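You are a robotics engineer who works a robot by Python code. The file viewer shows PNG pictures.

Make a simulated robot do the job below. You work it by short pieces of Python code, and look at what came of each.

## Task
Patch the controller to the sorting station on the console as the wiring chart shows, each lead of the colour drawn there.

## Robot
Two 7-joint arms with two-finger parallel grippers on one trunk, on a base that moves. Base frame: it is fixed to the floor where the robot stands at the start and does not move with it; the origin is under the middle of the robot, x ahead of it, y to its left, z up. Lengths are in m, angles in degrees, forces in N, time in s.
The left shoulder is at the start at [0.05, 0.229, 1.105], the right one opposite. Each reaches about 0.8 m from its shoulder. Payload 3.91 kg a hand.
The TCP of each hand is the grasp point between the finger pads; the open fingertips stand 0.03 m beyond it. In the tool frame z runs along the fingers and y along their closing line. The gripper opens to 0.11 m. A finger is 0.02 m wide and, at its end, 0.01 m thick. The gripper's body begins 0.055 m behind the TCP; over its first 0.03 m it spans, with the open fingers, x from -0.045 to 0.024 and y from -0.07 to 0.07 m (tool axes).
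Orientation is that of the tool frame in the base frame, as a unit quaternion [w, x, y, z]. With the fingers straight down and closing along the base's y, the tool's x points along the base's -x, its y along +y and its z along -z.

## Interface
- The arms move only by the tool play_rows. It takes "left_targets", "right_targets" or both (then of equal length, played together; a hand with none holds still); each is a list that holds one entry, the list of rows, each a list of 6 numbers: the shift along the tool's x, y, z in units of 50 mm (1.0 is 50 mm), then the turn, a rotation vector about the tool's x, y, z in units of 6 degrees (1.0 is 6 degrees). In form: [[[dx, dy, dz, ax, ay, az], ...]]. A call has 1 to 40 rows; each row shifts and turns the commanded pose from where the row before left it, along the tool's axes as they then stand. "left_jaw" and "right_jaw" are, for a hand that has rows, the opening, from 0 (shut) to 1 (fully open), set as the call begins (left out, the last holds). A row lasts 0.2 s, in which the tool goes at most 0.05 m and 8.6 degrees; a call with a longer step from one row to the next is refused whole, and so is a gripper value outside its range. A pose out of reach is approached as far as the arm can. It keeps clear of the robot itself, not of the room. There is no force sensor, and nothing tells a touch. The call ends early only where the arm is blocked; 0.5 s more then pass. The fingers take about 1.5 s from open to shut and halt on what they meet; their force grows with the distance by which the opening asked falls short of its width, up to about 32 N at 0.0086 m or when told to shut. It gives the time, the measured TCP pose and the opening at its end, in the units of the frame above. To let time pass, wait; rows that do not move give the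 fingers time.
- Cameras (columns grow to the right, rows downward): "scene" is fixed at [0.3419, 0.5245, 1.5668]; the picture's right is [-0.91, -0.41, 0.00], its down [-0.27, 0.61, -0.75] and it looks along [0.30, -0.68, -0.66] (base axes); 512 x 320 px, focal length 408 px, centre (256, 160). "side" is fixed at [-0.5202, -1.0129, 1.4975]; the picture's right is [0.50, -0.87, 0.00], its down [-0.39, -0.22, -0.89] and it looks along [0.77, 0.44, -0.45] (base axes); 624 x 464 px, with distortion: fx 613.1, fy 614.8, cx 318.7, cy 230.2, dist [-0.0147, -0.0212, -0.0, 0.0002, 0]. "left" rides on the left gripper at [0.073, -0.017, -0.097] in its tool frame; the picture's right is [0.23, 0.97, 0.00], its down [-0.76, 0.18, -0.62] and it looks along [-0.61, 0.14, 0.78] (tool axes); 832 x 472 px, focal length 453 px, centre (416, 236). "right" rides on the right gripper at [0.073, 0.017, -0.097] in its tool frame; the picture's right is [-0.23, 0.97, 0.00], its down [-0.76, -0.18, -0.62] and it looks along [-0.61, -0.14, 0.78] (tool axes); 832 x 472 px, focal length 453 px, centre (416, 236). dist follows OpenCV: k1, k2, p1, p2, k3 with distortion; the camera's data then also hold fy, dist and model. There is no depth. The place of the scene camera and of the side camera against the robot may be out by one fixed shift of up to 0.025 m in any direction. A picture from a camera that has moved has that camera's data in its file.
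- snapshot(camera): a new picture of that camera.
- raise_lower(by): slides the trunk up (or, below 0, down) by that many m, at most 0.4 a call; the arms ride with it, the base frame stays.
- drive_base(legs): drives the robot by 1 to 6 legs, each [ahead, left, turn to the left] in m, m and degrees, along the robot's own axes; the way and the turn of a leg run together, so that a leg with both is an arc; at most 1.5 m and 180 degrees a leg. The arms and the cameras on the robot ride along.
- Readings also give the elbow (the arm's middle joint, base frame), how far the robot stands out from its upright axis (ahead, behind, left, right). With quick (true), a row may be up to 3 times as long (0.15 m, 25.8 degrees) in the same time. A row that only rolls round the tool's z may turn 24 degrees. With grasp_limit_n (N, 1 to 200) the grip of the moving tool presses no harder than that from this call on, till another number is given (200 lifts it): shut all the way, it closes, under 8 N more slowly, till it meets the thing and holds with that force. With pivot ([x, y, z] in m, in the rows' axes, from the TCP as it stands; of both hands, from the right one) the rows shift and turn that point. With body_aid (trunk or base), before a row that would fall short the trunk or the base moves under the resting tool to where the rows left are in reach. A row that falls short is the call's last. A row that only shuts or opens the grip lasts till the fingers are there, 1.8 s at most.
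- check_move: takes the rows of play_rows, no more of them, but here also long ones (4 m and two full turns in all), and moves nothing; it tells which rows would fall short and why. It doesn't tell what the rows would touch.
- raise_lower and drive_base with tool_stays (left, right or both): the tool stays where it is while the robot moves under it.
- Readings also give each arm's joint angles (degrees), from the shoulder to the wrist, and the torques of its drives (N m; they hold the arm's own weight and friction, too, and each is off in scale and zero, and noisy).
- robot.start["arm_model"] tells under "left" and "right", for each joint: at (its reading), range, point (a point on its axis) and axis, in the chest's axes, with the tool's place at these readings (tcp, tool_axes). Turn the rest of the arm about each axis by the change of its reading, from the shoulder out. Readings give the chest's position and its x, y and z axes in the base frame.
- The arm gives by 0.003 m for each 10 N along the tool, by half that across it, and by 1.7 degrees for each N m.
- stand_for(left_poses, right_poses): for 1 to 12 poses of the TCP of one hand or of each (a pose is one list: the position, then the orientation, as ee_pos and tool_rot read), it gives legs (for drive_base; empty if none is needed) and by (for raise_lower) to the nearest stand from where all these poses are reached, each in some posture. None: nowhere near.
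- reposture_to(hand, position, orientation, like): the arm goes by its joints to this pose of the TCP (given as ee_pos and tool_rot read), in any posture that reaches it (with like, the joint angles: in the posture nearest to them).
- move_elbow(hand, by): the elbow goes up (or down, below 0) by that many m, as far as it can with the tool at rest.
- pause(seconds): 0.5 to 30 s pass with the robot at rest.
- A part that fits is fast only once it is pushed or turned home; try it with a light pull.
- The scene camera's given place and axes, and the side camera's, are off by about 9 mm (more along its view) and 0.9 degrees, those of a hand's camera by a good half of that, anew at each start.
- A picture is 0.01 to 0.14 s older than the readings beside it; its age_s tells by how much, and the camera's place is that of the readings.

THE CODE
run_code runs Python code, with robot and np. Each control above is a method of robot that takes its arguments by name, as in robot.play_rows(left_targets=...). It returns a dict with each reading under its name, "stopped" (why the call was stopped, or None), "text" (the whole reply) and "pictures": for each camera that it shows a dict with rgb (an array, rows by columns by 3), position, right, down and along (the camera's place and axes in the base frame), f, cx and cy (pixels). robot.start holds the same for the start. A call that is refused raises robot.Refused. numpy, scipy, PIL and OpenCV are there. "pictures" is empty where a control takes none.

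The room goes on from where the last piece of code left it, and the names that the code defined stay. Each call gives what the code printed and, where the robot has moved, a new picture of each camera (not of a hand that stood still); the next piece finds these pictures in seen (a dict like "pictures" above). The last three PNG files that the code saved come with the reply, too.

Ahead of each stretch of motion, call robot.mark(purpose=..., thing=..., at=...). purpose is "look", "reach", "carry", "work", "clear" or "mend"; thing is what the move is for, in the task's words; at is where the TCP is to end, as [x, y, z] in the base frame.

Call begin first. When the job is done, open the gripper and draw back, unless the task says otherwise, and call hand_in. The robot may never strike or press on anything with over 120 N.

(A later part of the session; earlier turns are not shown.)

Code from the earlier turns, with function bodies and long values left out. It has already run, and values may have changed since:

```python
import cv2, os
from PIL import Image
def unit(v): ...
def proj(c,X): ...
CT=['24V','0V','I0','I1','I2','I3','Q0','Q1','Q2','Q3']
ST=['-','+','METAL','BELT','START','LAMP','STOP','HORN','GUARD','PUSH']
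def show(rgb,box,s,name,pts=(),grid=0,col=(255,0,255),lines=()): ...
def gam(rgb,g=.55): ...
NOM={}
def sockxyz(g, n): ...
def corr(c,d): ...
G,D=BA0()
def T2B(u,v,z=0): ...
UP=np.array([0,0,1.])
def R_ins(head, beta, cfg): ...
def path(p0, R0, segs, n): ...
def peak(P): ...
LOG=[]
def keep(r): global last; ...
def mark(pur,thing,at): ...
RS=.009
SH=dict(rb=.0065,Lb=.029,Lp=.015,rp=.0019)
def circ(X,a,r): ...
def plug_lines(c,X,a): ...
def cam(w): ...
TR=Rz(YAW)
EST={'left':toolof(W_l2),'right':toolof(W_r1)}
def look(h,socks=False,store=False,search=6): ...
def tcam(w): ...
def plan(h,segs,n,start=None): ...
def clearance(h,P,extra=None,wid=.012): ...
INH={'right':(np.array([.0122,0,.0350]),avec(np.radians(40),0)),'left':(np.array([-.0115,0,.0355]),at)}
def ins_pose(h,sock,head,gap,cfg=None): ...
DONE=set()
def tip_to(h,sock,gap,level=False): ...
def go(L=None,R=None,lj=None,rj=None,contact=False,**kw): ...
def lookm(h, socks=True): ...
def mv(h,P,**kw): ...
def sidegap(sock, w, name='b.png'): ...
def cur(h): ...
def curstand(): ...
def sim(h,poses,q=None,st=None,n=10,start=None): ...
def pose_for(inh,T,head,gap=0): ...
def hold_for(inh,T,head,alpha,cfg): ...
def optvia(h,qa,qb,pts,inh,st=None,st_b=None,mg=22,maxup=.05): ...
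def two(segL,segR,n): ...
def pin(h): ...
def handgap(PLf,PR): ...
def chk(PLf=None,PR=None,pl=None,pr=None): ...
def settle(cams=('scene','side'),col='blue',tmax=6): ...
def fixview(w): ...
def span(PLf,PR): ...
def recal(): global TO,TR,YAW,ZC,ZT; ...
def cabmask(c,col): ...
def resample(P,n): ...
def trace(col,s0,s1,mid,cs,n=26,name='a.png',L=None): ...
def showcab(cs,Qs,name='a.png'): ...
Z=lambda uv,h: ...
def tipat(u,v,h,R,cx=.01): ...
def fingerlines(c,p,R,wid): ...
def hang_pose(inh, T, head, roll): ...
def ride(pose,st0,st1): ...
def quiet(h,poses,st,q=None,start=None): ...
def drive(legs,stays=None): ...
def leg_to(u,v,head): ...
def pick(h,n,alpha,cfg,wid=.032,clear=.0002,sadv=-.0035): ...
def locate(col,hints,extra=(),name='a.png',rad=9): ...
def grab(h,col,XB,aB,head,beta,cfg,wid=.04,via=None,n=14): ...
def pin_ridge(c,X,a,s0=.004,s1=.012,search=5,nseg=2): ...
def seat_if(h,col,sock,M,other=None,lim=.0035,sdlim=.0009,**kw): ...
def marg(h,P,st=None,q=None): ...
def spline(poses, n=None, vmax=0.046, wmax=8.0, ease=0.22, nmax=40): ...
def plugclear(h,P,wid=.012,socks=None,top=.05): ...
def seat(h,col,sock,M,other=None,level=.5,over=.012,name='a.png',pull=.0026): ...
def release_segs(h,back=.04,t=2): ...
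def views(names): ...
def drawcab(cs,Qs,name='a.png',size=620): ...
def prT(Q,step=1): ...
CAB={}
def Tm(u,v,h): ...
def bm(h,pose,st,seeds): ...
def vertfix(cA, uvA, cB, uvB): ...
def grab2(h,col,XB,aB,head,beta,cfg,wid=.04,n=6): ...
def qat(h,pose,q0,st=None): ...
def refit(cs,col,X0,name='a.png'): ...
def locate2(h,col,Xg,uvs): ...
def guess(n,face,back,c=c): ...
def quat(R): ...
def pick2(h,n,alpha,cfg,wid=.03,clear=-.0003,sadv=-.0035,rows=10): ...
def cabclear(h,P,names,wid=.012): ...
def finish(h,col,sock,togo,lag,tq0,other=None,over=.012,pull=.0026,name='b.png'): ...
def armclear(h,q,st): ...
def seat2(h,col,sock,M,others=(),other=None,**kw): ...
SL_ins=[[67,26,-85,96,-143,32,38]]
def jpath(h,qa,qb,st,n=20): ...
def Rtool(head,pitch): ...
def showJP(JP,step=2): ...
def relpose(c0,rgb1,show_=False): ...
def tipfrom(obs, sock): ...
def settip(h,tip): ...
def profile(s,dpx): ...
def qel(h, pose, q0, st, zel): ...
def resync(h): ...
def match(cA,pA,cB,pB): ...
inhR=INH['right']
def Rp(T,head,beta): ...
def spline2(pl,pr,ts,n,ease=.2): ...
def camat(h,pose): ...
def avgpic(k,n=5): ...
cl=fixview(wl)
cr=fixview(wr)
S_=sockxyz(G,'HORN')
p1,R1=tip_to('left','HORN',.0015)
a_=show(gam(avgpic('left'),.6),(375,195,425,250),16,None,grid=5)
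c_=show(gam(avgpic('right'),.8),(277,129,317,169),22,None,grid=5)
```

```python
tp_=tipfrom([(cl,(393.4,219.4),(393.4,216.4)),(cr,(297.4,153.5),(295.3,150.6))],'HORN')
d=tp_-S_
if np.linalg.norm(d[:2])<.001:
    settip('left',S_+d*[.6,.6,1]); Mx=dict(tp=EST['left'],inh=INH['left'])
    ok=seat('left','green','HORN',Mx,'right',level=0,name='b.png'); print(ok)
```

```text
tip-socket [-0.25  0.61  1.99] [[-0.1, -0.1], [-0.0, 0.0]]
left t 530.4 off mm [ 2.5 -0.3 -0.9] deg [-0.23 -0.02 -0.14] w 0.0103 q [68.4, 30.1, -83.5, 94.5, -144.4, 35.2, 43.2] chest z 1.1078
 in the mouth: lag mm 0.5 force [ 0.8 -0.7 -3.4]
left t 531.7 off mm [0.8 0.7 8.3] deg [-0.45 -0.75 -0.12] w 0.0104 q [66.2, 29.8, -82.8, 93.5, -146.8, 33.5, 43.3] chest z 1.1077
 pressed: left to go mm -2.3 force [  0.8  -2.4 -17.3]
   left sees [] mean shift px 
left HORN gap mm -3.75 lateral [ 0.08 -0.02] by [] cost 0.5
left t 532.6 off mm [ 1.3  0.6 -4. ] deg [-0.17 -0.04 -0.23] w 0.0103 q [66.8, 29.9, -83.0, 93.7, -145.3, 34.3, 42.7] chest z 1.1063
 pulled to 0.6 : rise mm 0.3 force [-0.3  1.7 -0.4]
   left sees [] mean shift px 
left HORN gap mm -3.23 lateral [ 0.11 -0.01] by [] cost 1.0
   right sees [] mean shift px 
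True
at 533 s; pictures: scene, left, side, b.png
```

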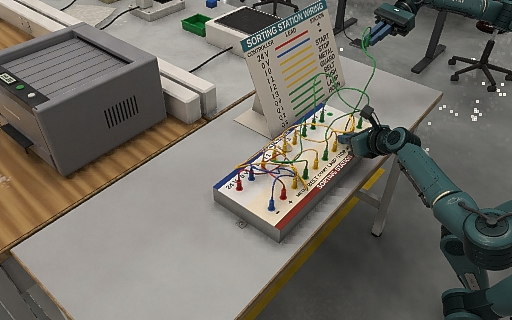

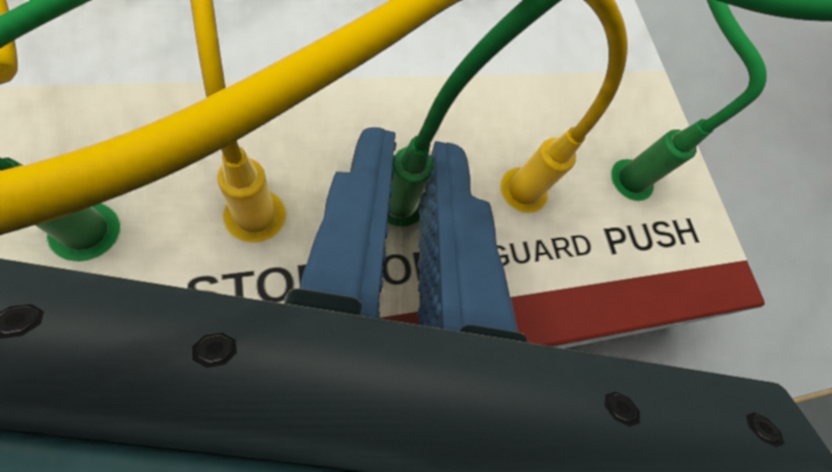

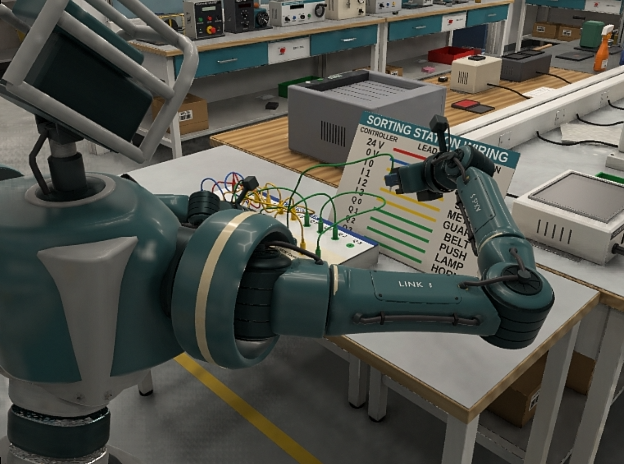

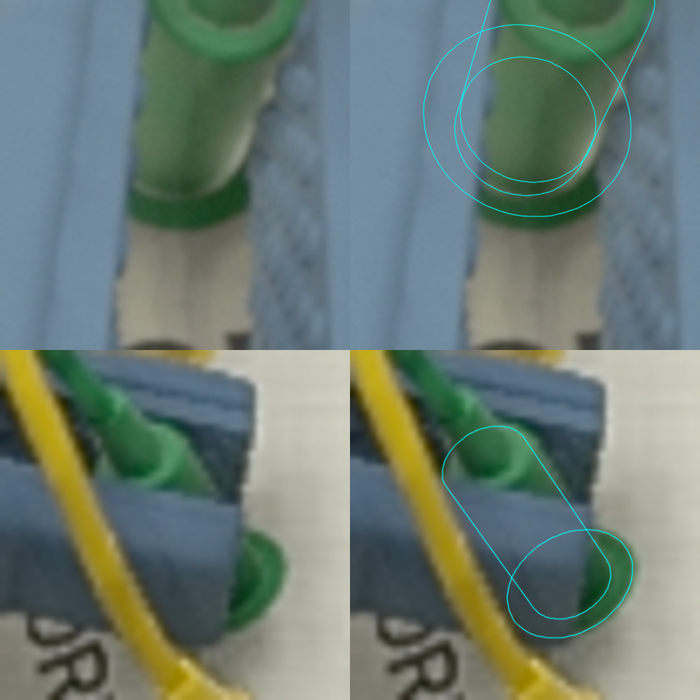

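```python
pl_,Rl_=EST['left']; SQ=sockxyz(G,'Q3')
for T,hd_,pt in[((-.17,-.17,.945),-28,-12),((-.17,-.17,.945),-22,-12),((-.165,-.19,.94),-25,-10),((-.165,-.16,.95),-32,-14)]:
    vp=(T2B(*T),Rtool(hd_,pt)); cL=camat('left',vp); d=cL['t']-SQ; seg=np.linspace(SQ+UP*.004,cL['t'],200)
    cl_=[np.linalg.norm(seg[:,None]-resample(list(CAB[k]),120)[None],axis=2).min().round(3) for k in['g1','g2','y3']]+[np.linalg.norm(seg[:,None]-np.linspace(sockxyz(G,s),sockxyz(G,s)+UP*.037,10)[None],axis=2).min().round(3) for s in['GUARD','PUSH']]
    print(T,hd_,pt,proj(cL,SQ).round(),np.linalg.norm(d).round(3),np.degrees(np.arcsin(unit(d)[2])).round(),np.array(cl_),qel('left',vp,SL_ins[0],curstand(),1.03),cabclear('left',[vp],['y3','g2'],.02))
hovR=ins_pose('right','Q3',88,SH['Lp']+.005)
posR=[EST['right'],pose_for(inhR,T2B(.042,-.305,.96),82),pose_for(inhR,T2B(.05,-.285,.888),87),pose_for(inhR,T2B(.05,-.25,.872),88),hovR]
PR=spline(posR,n=24); print(marg('right',PR),cabclear('right',PR,['g1','g2']),plugclear('right',PR),clearance('right',PR,pin('right')))
```

```text
(-0.17, -0.17, 0.945) -28 -12 [303.  67.] 0.349 32.0 [0.018 0.043 0.02  0.032 0.035] ([72, 41, -95, 121, -189, 31, 85], -25) {'y3': (69, 0), 'g2': (67, 0)}
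(-0.17, -0.17, 0.945) -22 -12 [336.  69.] 0.351 31.0 [0.017 0.046 0.023 0.033 0.033] ([73, 39, -97, 123, -191, 41, 88], -27) {'y3': (67, 0), 'g2': (66, 0)}
(-0.165, -0.19, 0.94) -25 -10 [292.  77.] 0.341 31.0 [0.014 0.051 0.027 0.035 0.03 ] ([74, 36, -100, 120, -197, 39, 93], -33) {'y3': (76, 0), 'g2': (74, 0)}
(-0.165, -0.16, 0.95) -32 -14 [298.  63.] 0.348 33.0 [0.02  0.033 0.016 0.033 0.041] ([72, 43, -91, 119, -175, 24, 71], -11) {'y3': (61, 0), 'g2': (59, 0)}
(0.0, [52, 54, 58, 63, 63, 62, 63, 62, 60], [65, 37, -66, 63, -58, 50, -66]) {'g1': (19, 24), 'g2': (41, 24)} {} {('pin', 'console'): (5.0, 23)}
at 533 s; pictures: none, as the robot has not moved
```

```python
w0=look('left'); res=[]
def camfast(pose): return corr(dict(w0['c'],t=pose[0]+pose[1]@NOM['left'][0],R=pose[1]@NOM['left'][1]),D['left'])
CB={k:resample(list(CAB[k]),80) for k in['g1','g2','y3']}; CB['p']=np.vstack([np.linspace(sockxyz(G,s),sockxyz(G,s)+UP*.037,8) for s in['GUARD','PUSH']])
for u in(-.15,-.13,-.11):
  for v in(-.16,-.19,-.22):
    for z in(.92,.95,.98):
      for hd_ in(-45,-35,-25):
        for pt in(-18,-24,-30):
            vp=(T2B(u,v,z),Rtool(hd_,pt)); cL=camfast(vp); uv=proj(cL,SQ); d=cL['t']-SQ
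            if uv[1]<25 or uv[0]<30 or (uv[1]>110 and uv[0]>290): continue
            seg=np.linspace(SQ+UP*.004,cL['t'],80); cl_=min(np.linalg.norm(seg[:,None]-q[None],axis=2).min() for q in CB.values())
            if cl_<.013: continue
            hc=min(x[0] for x in cabclear('left',[vp],['y3','g2','g1'],.02).values())
            if hc<28: continue
            q,m=qel('left',vp,SL_ins[0],curstand(),1.03)
            if m>=12: res.append((round(np.linalg.norm(d),3),round(np.degrees(np.arcsin(unit(d)[2]))),(u,v,z),hd_,pt,uv.round().tolist(),round(cl_,3),hc,m))
res.sort(key=lambda r:r[1]+100*r[0])
for r_ in res[:12]: print(r_)
```

```text
(np.float64(0.333), 36, (-0.15, -0.16, 0.95), -35, -18, [291.0, 52.0], np.float64(0.018), 49, 13)
(np.float64(0.318), 38, (-0.13, -0.16, 0.95), -35, -18, [303.0, 72.0], np.float64(0.016), 34, 17)
(np.float64(0.328), 37, (-0.15, -0.16, 0.95), -45, -18, [234.0, 56.0], np.float64(0.017), 39, 35)
(np.float64(0.32), 38, (-0.15, -0.19, 0.95), -45, -18, [187.0, 69.0], np.float64(0.014), 43, 34)
(np.float64(0.305), 40, (-0.13, -0.19, 0.95), -45, -18, [203.0, 89.0], np.float64(0.015), 28, 39)
(np.float64(0.351), 40, (-0.15, -0.16, 0.98), -35, -18, [292.0, 89.0], np.float64(0.014), 38, 23)
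(np.float64(0.351), 41, (-0.15, -0.16, 0.98), -25, -24, [348.0, 55.0], np.float64(0.014), 36, 16)
at 533 s; pictures: none, as the robot has not moved
```

```python
vp=(T2B(-.148,-.165,.95),Rtool(-40,-18))
segL=[(pl_-UP*.002,None,0,1),(pl_-UP*.002-Rl_[:,2]*.11,None,3,12),(vp[0],vp[1],10.5,21)]
PR0=spline(posR,n=23); PR=[EST['right']]*2+PR0; n=len(PR)-1
PLf=path(*EST['left'],segL,n); print(peak(PLf),marg('left',PLf),plugclear('left',PLf,.019)); print([cabclear('left',[p],['y3'],.019)['y3'][0] for p in PLf]); print(proj(camfast(vp),SQ))
if chk(PLf,PR,pr=pin('right')):
    mark('carry','green plug to Q3',hovR[0]); r=go(L=PLf,R=PR,lj=.019)
```

```text
(np.float64(0.0212), np.float64(4.2)) (0.0, [19, 19, 20, 21, 23, 26, 31, 32, 32], [56, 38, -68, 112, -123, 27, 9]) {'HORN': 3.5, 'STOP': 11.2, 'GUARD': 18.5}
[2, 3, 3, 3, 5, 6, 5, 15, 30, 19, 19, 19, 18, 16, 16, 20, 29, 38, 45, 49, 46, 45, 45, 45, 45, 45]
[256.9352  56.7215]
left 25 rows {('finger', 'console'): (4.1, 1)}
right 25 rows {('pin', 'console'): (5.0, 24)}
hands apart 0.131
every row is in reach
left t 538.1 off mm [ 2.3  1.1 -3.8] deg [ 0.28 -0.05  0.32] w 0.0194 q [71.9, 40.6, -87.7, 111.3, -137.0, 16.8, 32.3] chest z 1.1081
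right t 538.1 off mm [-0.7  1.6 -0.2] deg [-0.08  0.11 -0.02] w 0.0105 q [64.4, 37.4, -65.4, 63.1, -58.7, 49.5, -65.1] chest z 1.1081
at 538 s; pictures: scene, right, left, side
```

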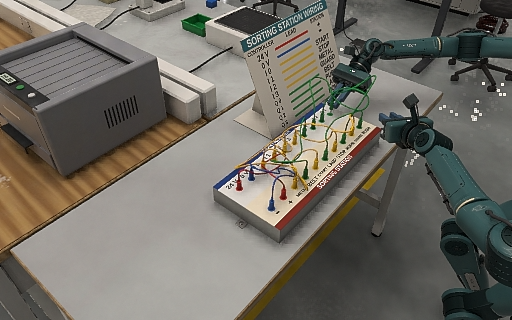

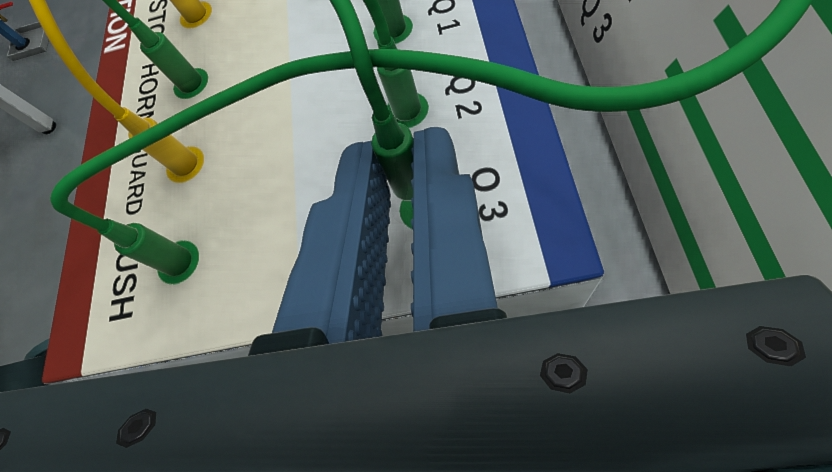

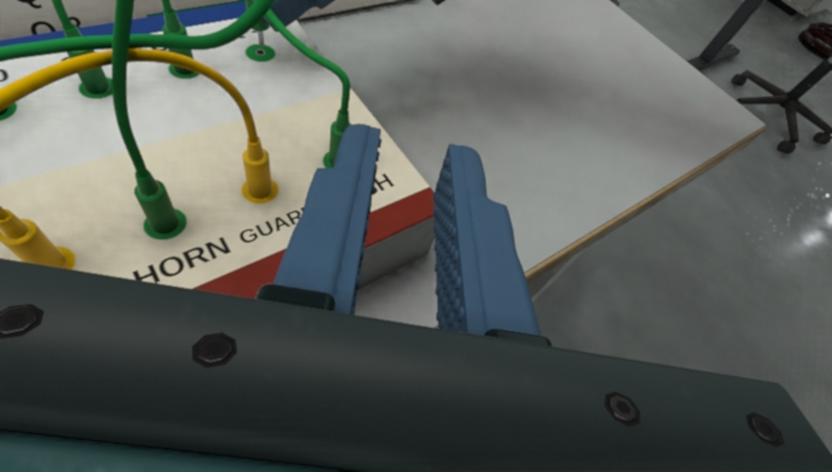

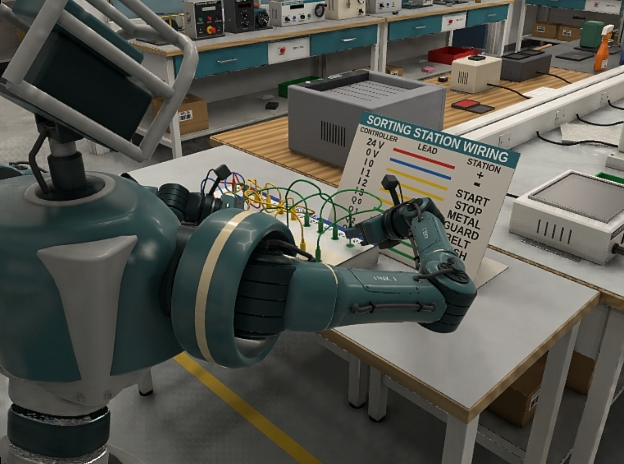

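```python
resync('left')
wl=look('left',socks=True,search=8); wr=look('right'); cl=fixview(wl); cr=cam(wr); csd=cam(look('side')); csc=cam(look('scene'))
cl['rgb']=avgpic('left'); cr['rgb']=avgpic('right'); csd['rgb']=avgpic('side'); csc['rgb']=avgpic('scene')
pE,RE=EST['right']; tipE=pE+RE@pin('right')
for c_ in(cl,cr,csd,csc): print(proj(c_,SQ),proj(c_,tipE+UP*.00175))
print(wl['socks'])
L=[proj(cr,np.vstack([q,q[:1]])) for q in(circ(SQ,UP,RS),circ(SQ,UP,.0028))]+plug_lines(cr,pE+RE@inhR[0],RE@inhR[1])
a_=show(gam(cr['rgb'],.6),(385,180,435,240),14,None,grid=5); b_=show(gam(cr['rgb'],.6),(385,180,435,240),14,None,lines=L,col=(0,255,255))
Image.fromarray(np.hstack([a_,b_])).save('a.png')
a_=show(gam(cl['rgb'],.7),(241,25,281,65),18,None,grid=5); b_=show(gam(csd['rgb'],.9),(340,232,360,252),30,None,grid=5); c_=show(gam(csc['rgb'],.9),(321,102,339,122),30,None,grid=5)
Image.fromarray(np.hstack([a_,np.vstack([b_,np.zeros((120,600,3),np.uint8)]),np.vstack([c_,np.zeros((120,540,3),np.uint8)])])).save('b.png')
```

```text
left resync mm [ 1.2  0.6 -3.1]
   left sees ['Q3'] mean shift px [-1.7  1.4]
[260.4867  52.8267] [259.3478  43.9569]
[421.426  209.9081] [416.9787 201.2473]
[350.2184 245.5047] [350.0713 242.8203]
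[329.9389 114.3246] [330.2668 112.6086]
{'Q3': (array([260.4744,  52.837 ]), np.float64(0.00873072361717698), np.float64(0.9791666666666666))}
at 538 s; pictures: a.png, b.png
```

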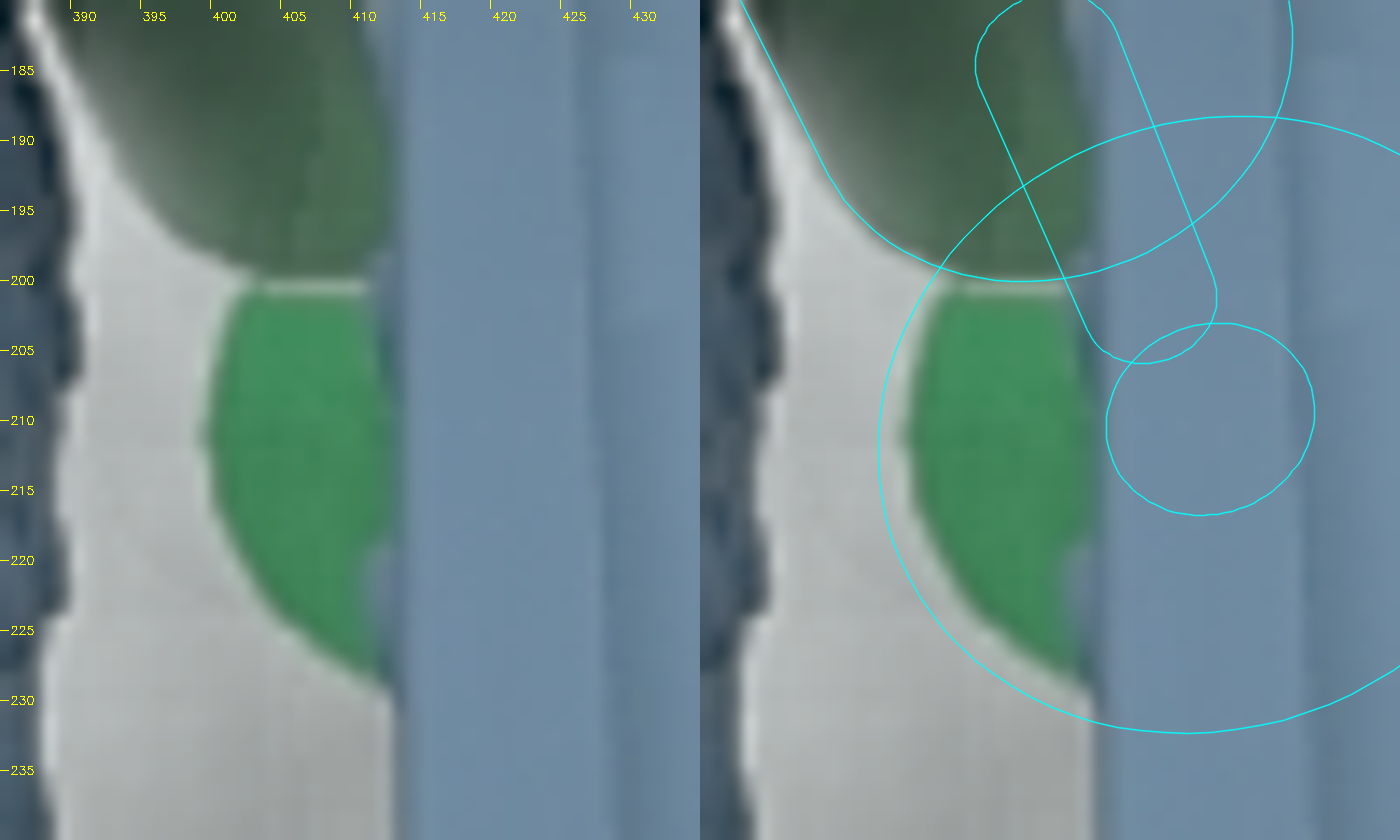

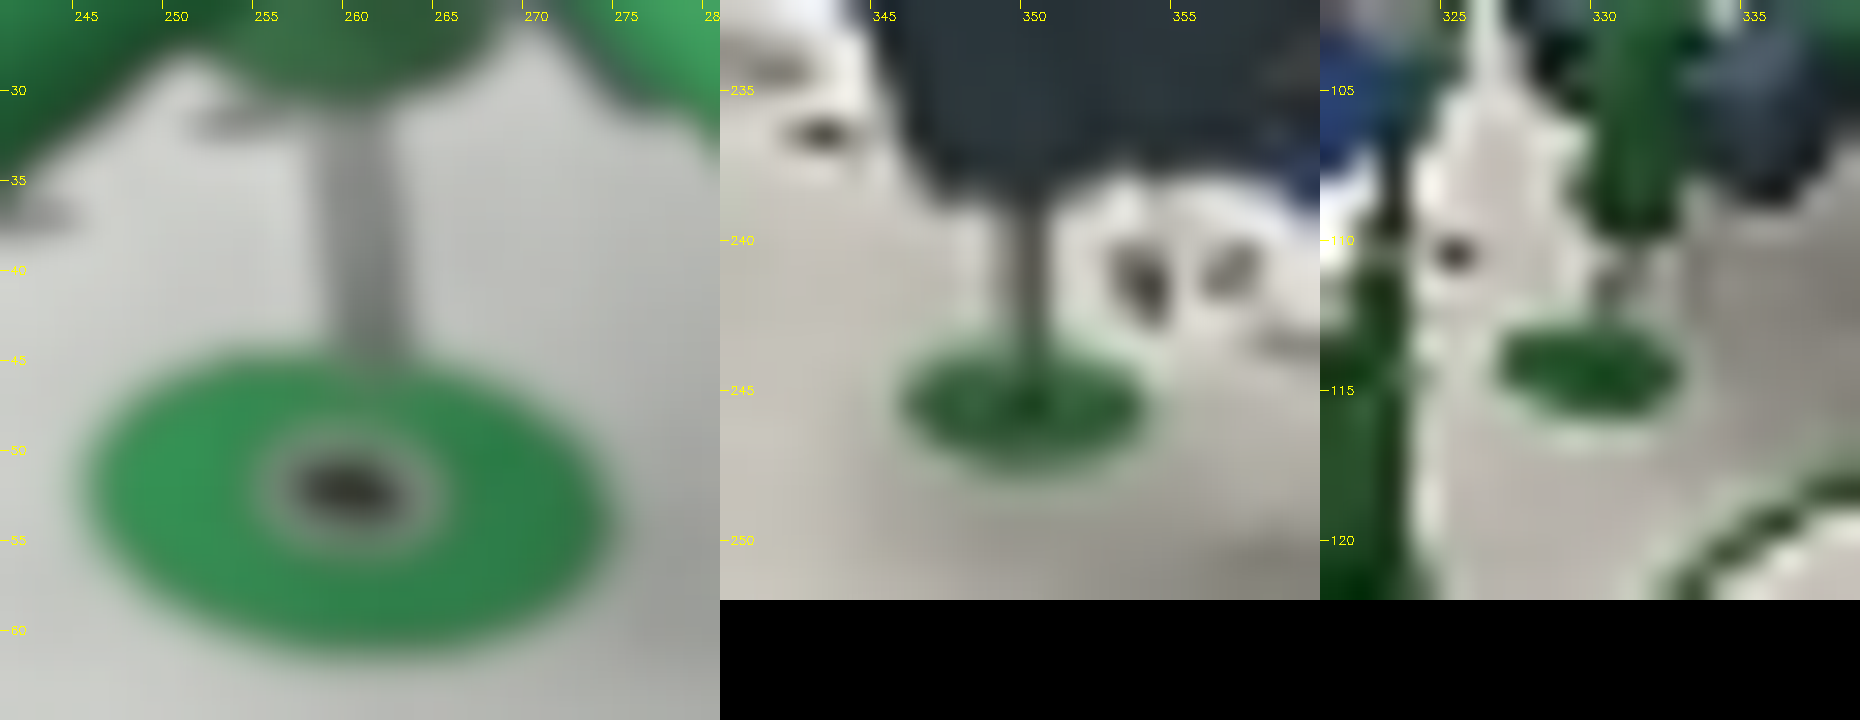

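```python
tp_=tipfrom([(cl,(260.3,52.3),(261.8,43.8)),(cr,(422.5,208.6),(417.0,201.2))],'Q3')
print(proj(csd,tp_+UP*.006)-proj(csd,SQ),proj(csc,tp_+UP*.006)-proj(csc,SQ))
tq=tipfrom([(cl,(260.3,52.3),(261.8,43.8)),(cr,(422.5,208.6),(417.0,201.2)),(csd,(350.2,245.6),(350.27,242.8))],'Q3')
for c_ in(cl,cr,csd): print([(proj(c_,SQ+d*.001)-proj(c_,SQ)).round(2).tolist() for d in(TR[:,0],TR[:,1],UP)])
```

```text
tip-socket [-1.02 -0.58  5.14] [[-0.7, -0.4], [-0.5, 1.2]]
[ 0.0287 -4.2468] [ 0.8802 -2.9973]
tip-socket [-0.95 -0.62  5.45] [[-0.7, -0.9], [-0.4, 0.9], [-0.1, 0.1]]
[[-0.7, -0.96], [-1.52, 0.32], [-0.12, -1.38]]
[[2.63, -0.57], [-0.39, -2.38], [-0.48, -1.16]]
[[0.31, -0.15], [-0.33, -0.15], [0.01, -0.4]]
at 538 s; pictures: none, as the robot has not moved
```

```python
settip('right',SQ+TR@np.array([-.00105,-.00095,.005]))
p1,R1=tip_to('right','Q3',.002); mark('work','green plug into Q3',p1-UP*(SH['Lp']+.002))
r=mv('right',plan('right',[(p1,R1,0,3)],3),contact=True)
def zoomQ3():
    a_=show(gam(avgpic('right'),.6),(385,180,425,240),12,None,grid=5); b_=show(gam(avgpic('left'),.7),(241,25,281,65),18,None,grid=5); c_=show(gam(avgpic('side'),.9),(340,230,360,254),30,None,grid=5)
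    Image.fromarray(np.hstack([a_,b_,c_])).save('a.png')
zoomQ3(); print((TR.T@(np.array(LOG[-1]['right_ee_pos'])-np.array(LOG[-2]['right_ee_pos']))*1e3).round(1))
```

```text
right t 538.9 off mm [1.4 2.6 0.9] deg [ 0.05  0.03 -0.13] w 0.0105 q [64.3, 36.8, -65.3, 62.2, -58.6, 49.6, -65.7] chest z 1.1081
[ 1.8  1.6 -1.9]
at 539 s; pictures: scene, side, a.png
```

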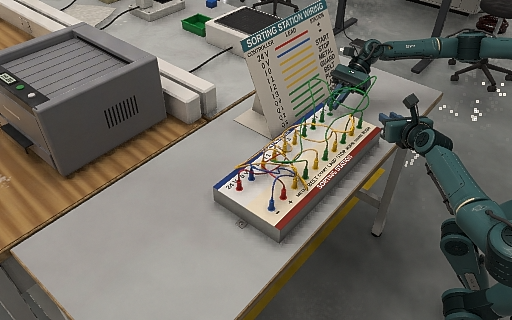

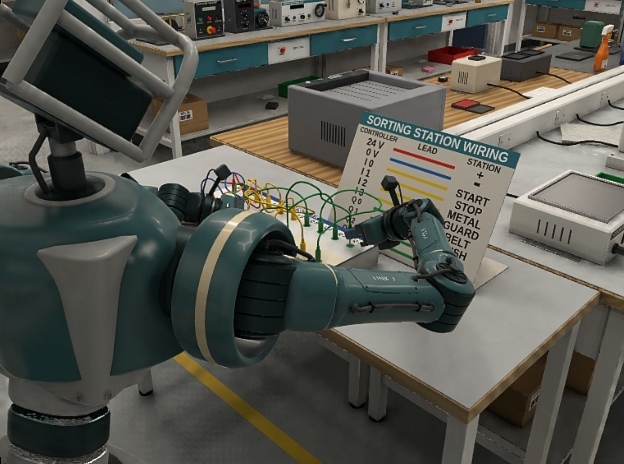

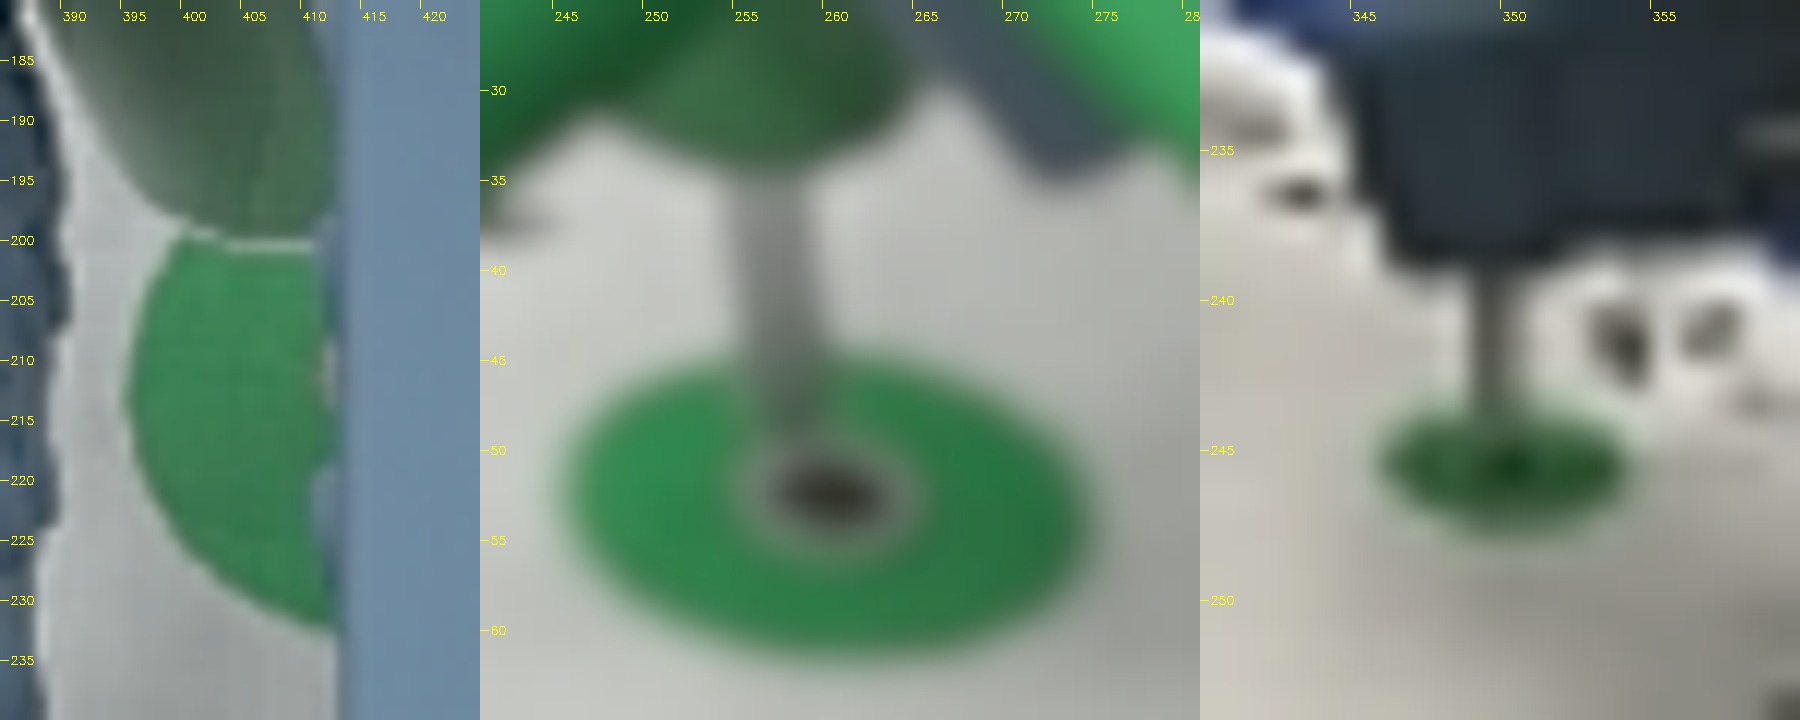

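```python
settip('right',SQ+TR@np.array([0,.001,.0023])); Mx=dict(tp=EST['right'],inh=INH['right']); tq0=np.array(last['right_joint torques'])
ok=seat('right','green','Q3',Mx,'left',level=0,name='b.png'); print(ok)
if not ok: zoomQ3()
```

```text
right t 540.2 off mm [0.6 1.  2.8] deg [ 0.03 -0.1  -0.21] w 0.0105 q [63.5, 36.7, -65.0, 61.7, -58.3, 49.5, -66.8] chest z 1.1081
 in the mouth: lag mm 2.2 force [-0.7 -0.6 -2.4]
right t 541.5 off mm [-0.2  0.4 10.7] deg [ 1.16 -0.62 -0.12] w 0.0105 q [61.6, 35.7, -63.6, 59.9, -57.1, 49.3, -70.2] chest z 1.1085
 pressed: left to go mm -1.9 force [  1.7   0.9 -18.4]
   right sees [] mean shift px 
right Q3 gap mm -0.04 lateral [0.04 0.03] by [] cost 0.2
right t 542.6 off mm [ 1.4  0.4 -1.5] deg [ 0.01 -0.19 -0.08] w 0.0105 q [62.4, 36.3, -64.6, 61.1, -58.4, 49.1, -68.1] chest z 1.1073
 pulled to 1.6 : rise mm 1.5 force [-4.6 -0.7  0.9]
   right sees [] mean shift px 
right Q3 gap mm -0.2 lateral [ 0.1 -0. ] by [] cost 0.8
   left sees [] mean shift px 
True
at 543 s; pictures: scene, right, side, b.png
```

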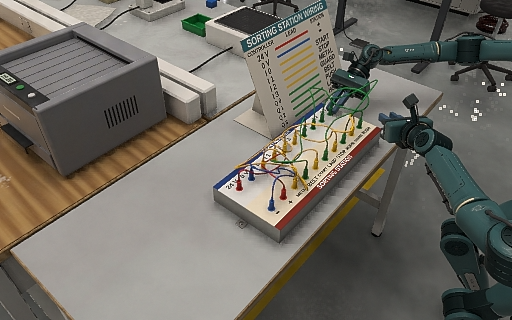

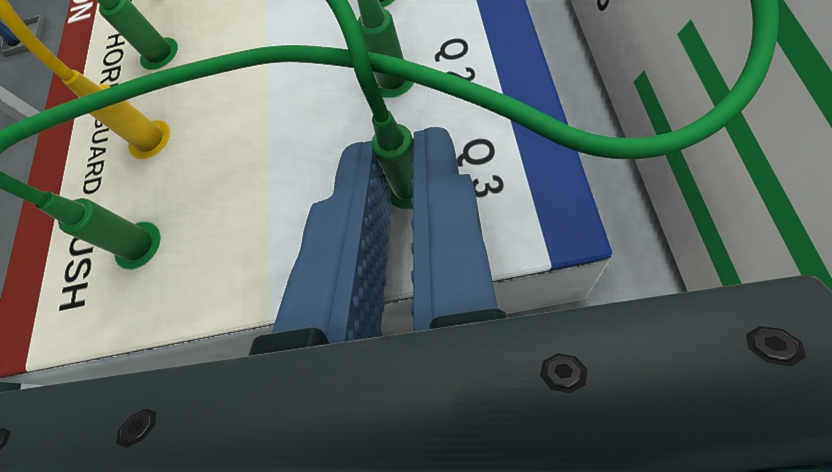

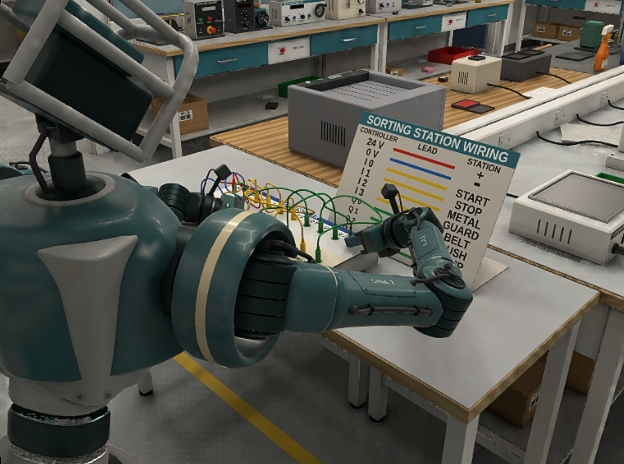

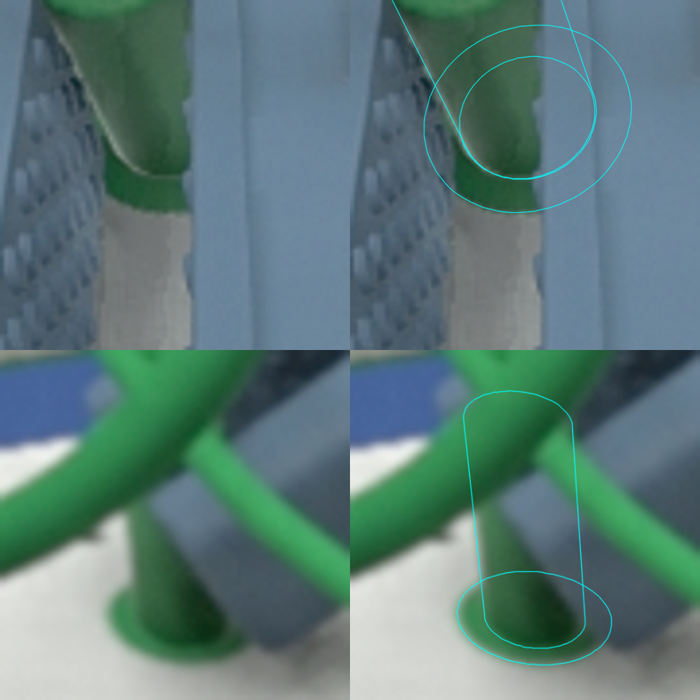

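```python
csc=cam(look('scene')); csc['rgb']=avgpic('scene',10)
ims=[]
for row in(CT,ST):
    r_=[];r2=[]
    for s in row:
        S_=sockxyz(G,s); uv=proj(csc,S_+UP*.016); b=(round(uv[0])-8,round(uv[1])-13,round(uv[0])+8,round(uv[1])+13)
        im=show(gam(csc['rgb'],.85),b,12,None); cv2.putText(im,s,(4,18),0,.6,(0,0,0),2); r_.append(im)
        r2.append(show(gam(csc['rgb'],.85),b,12,None,lines=plug_lines(csc,S_,-UP)[:1]+[proj(csc,np.vstack([q,q[:1]])) for q in(circ(S_,UP,RS),)],col=(255,0,255)))
    ims+=[np.hstack(r_),np.hstack(r2)]
Image.fromarray(np.vstack(ims)).save('a.png')
show(gam(csc['rgb'],.9),(215,60,395,235),8,'b.png');
```

```text
at 543 s; pictures: a.png, b.png
```

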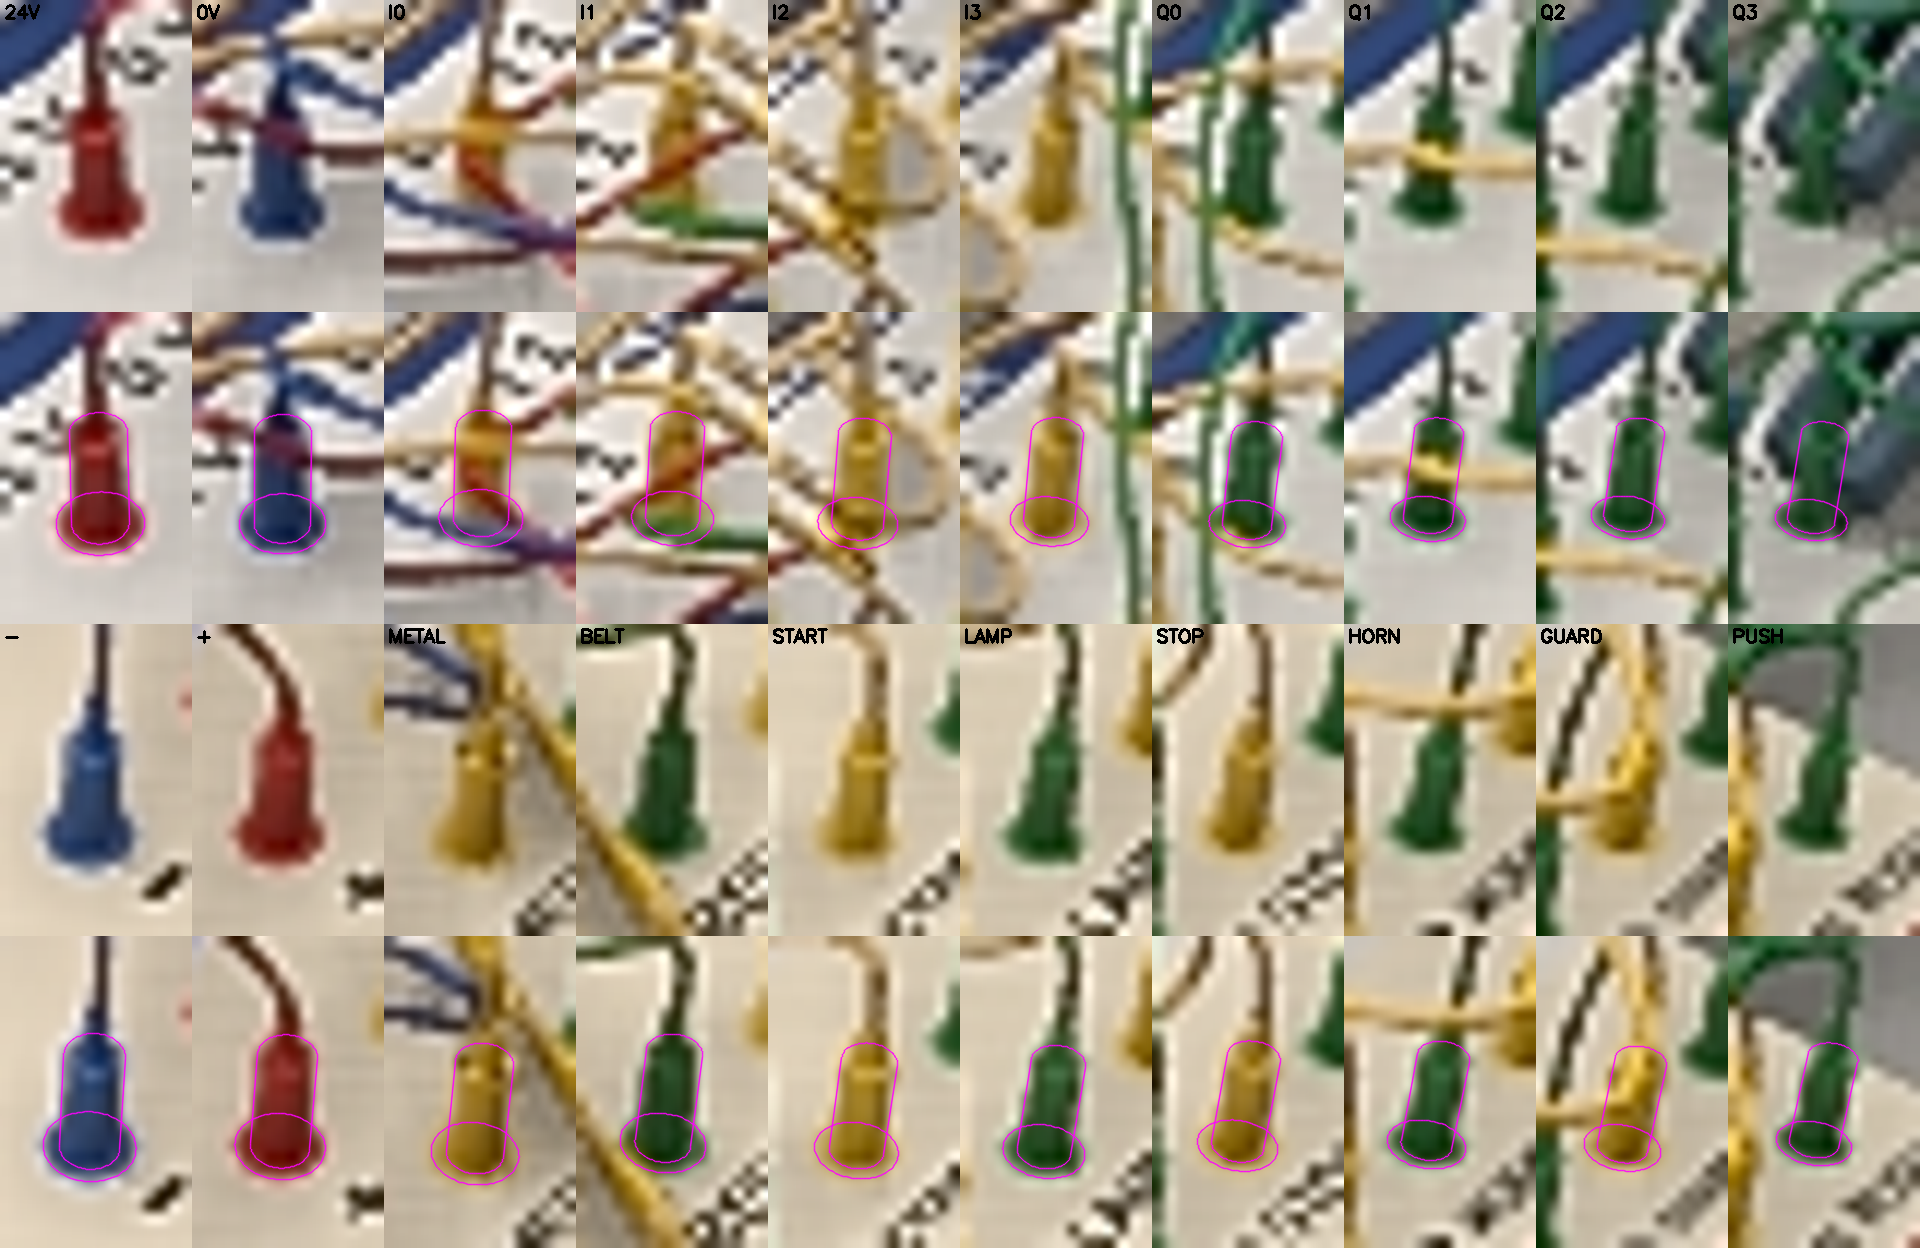

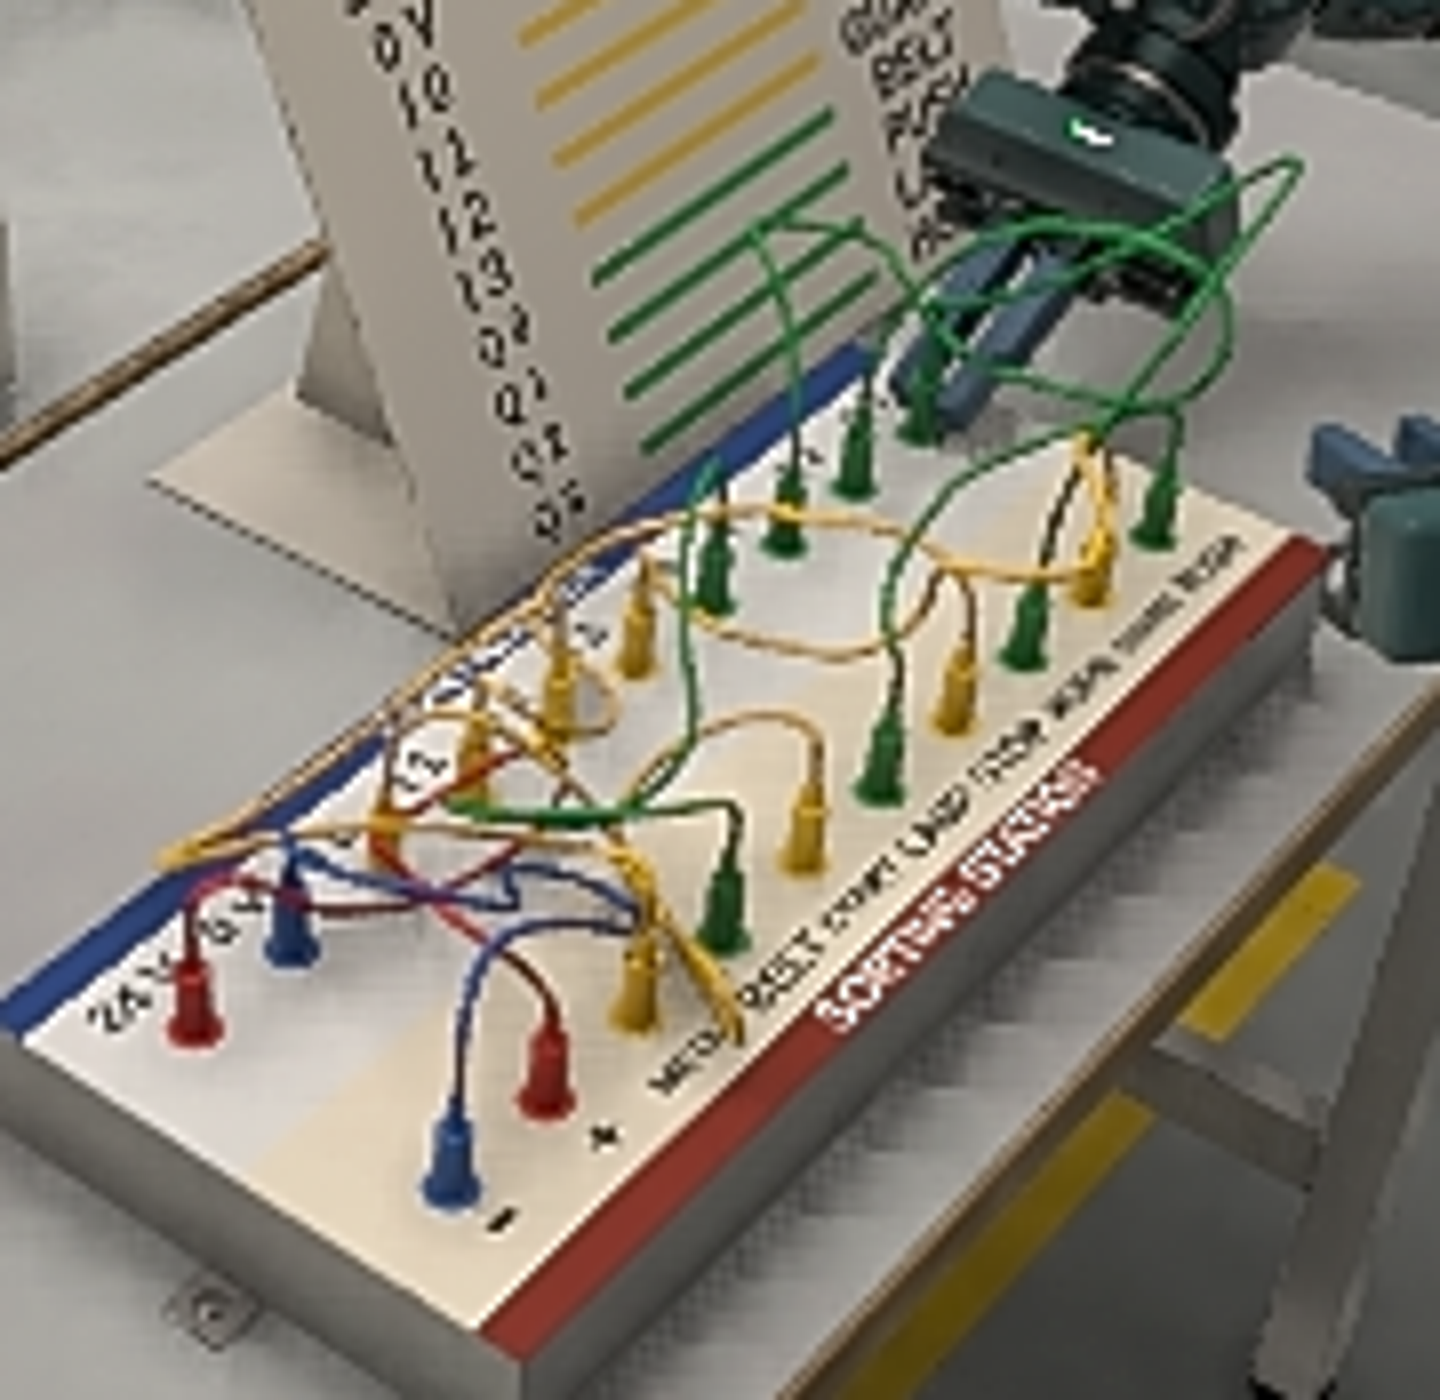

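```python
pr_,Rr_=EST['right']; pl_,Rl_=EST['left']
b1=pr_-UP*.0015-Rr_[:,2]*.10
P1=plan('right',[(pr_-UP*.0015,None,0,1),(b1,None,3,10)],10)
endR=(T2B(.0,-.43,1.04),R_ins(80,62,1)); endL=(T2B(-.245,-.10,1.05),Rtool(-35,-25))
print(qel('left',endL,SL_ins[0],curstand(),1.05),qat('right',endR,last['right_joint angles']))
if chk(None,P1):
    mark('clear','green plug in Q3',endR[0]); r=go(R=P1,rj=.02)
    if not r['stopped']:
        PLf,PR=two([(endL[0],endL[1],0,11)],[(endR[0],endR[1],0,11)],11)
        print(marg('left',PLf),marg('right',PR),cabclear('left',PLf,['y3','g2'],.06))
        if chk(PLf,PR): r=go(L=PLf,R=PR,lj=.06,rj=.06)
```

```text
([67, 60, -59, 133, -109, 43, 19], 11) ([66, 76, -57, 94, -50, 55, -53], 0.0, 50)
right 10 rows {('finger', 'console'): (3.1, 1)}
hands apart 0.132
every row is in reach
right t 544.8 off mm [0.9 0.3 0.3] deg [-0.02 -0.16  0.22] w 0.0203 q [63.8, 50.3, -63.1, 70.5, -53.1, 55.3, -67.8] chest z 1.1072
(0.0, [30, 28, 18, 12], [76, 61, -69, 133, -109, 38, 21]) (0.0, [60, 61, 58, 52], [67, 76, -58, 93, -49, 55, -53]) {'y3': (31, 0), 'g2': (36, 2)}
left 11 rows {}
right 11 rows {}
hands apart 0.18
every row is in reach
left t 547.5 off mm [ 0.6 -0.6  0.3] deg [-0.34 -0.32 -0.45] w 0.0591 q [95.0, 63.5, -91.0, 133.1, -109.2, 27.9, 25.6] chest z 1.1098
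right t 547.5 off mm [-0.8  0.2 -0.6] deg [ 0.02 -0.03 -0.02] w 0.0602 q [65.0, 75.5, -56.4, 93.5, -49.8, 55.2, -53.1] chest z 1.1098
at 547 s; pictures: scene, right, left, side
```

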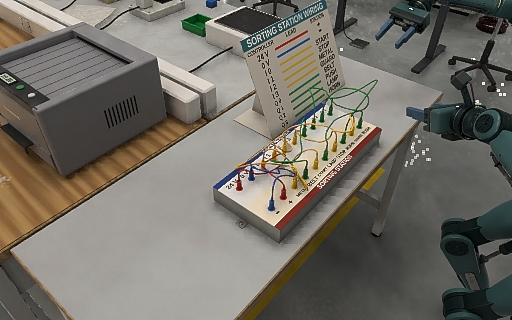

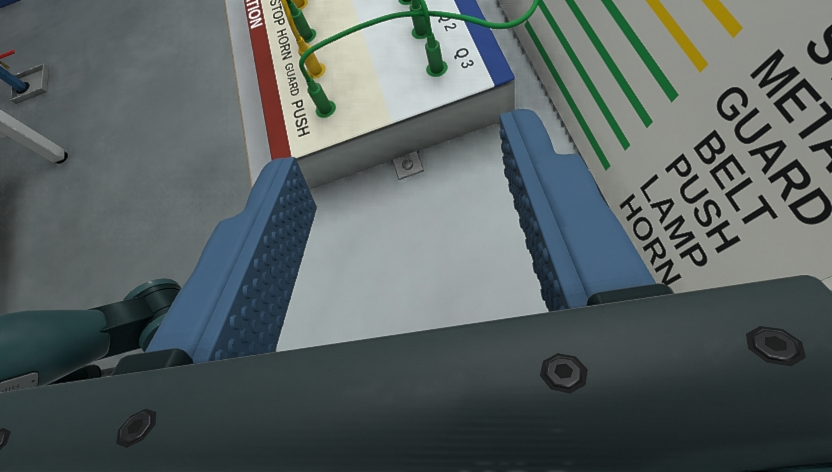

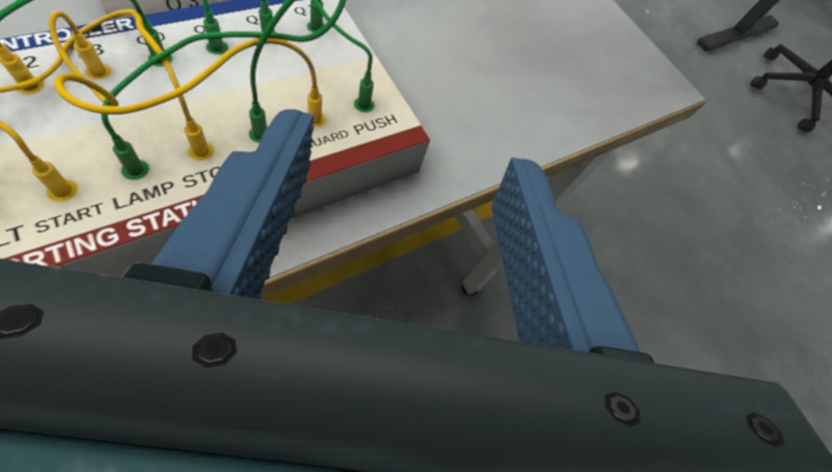

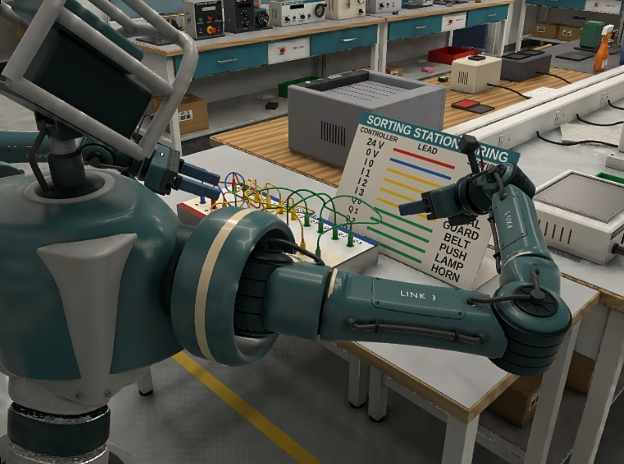

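```python
r=keep(robot.pause(seconds=2))
csc=cam(look('scene')); csc['rgb']=avgpic('scene',8); ims=[]
for row in(CT,ST):
    r2=[]
    for s in row:
        S_=sockxyz(G,s); uv=proj(csc,S_+UP*.016); b=(round(uv[0])-8,round(uv[1])-13,round(uv[0])+8,round(uv[1])+13)
        im=show(gam(csc['rgb'],.85),b,12,None,lines=plug_lines(csc,S_,-UP)[:1],col=(255,0,255)); cv2.putText(im,s,(4,18),0,.6,(0,0,0),2); r2.append(im)
    ims.append(np.hstack(r2))
Image.fromarray(np.vstack(ims)).save('a.png')
show(gam(avgpic('left'),.75),(0,0,400,220),4,'b.png')
Image.fromarray(np.hstack([show(gam(avgpic('right'),.8),(280,0,480,130),5,None),show(gam(avgpic('side'),.9),(280,180,380,280),7,None)[:650]])).save('c.png'); print(len(DONE))
```

```text
20
at 549 s; pictures: scene, side, a.png, b.png, c.png
```

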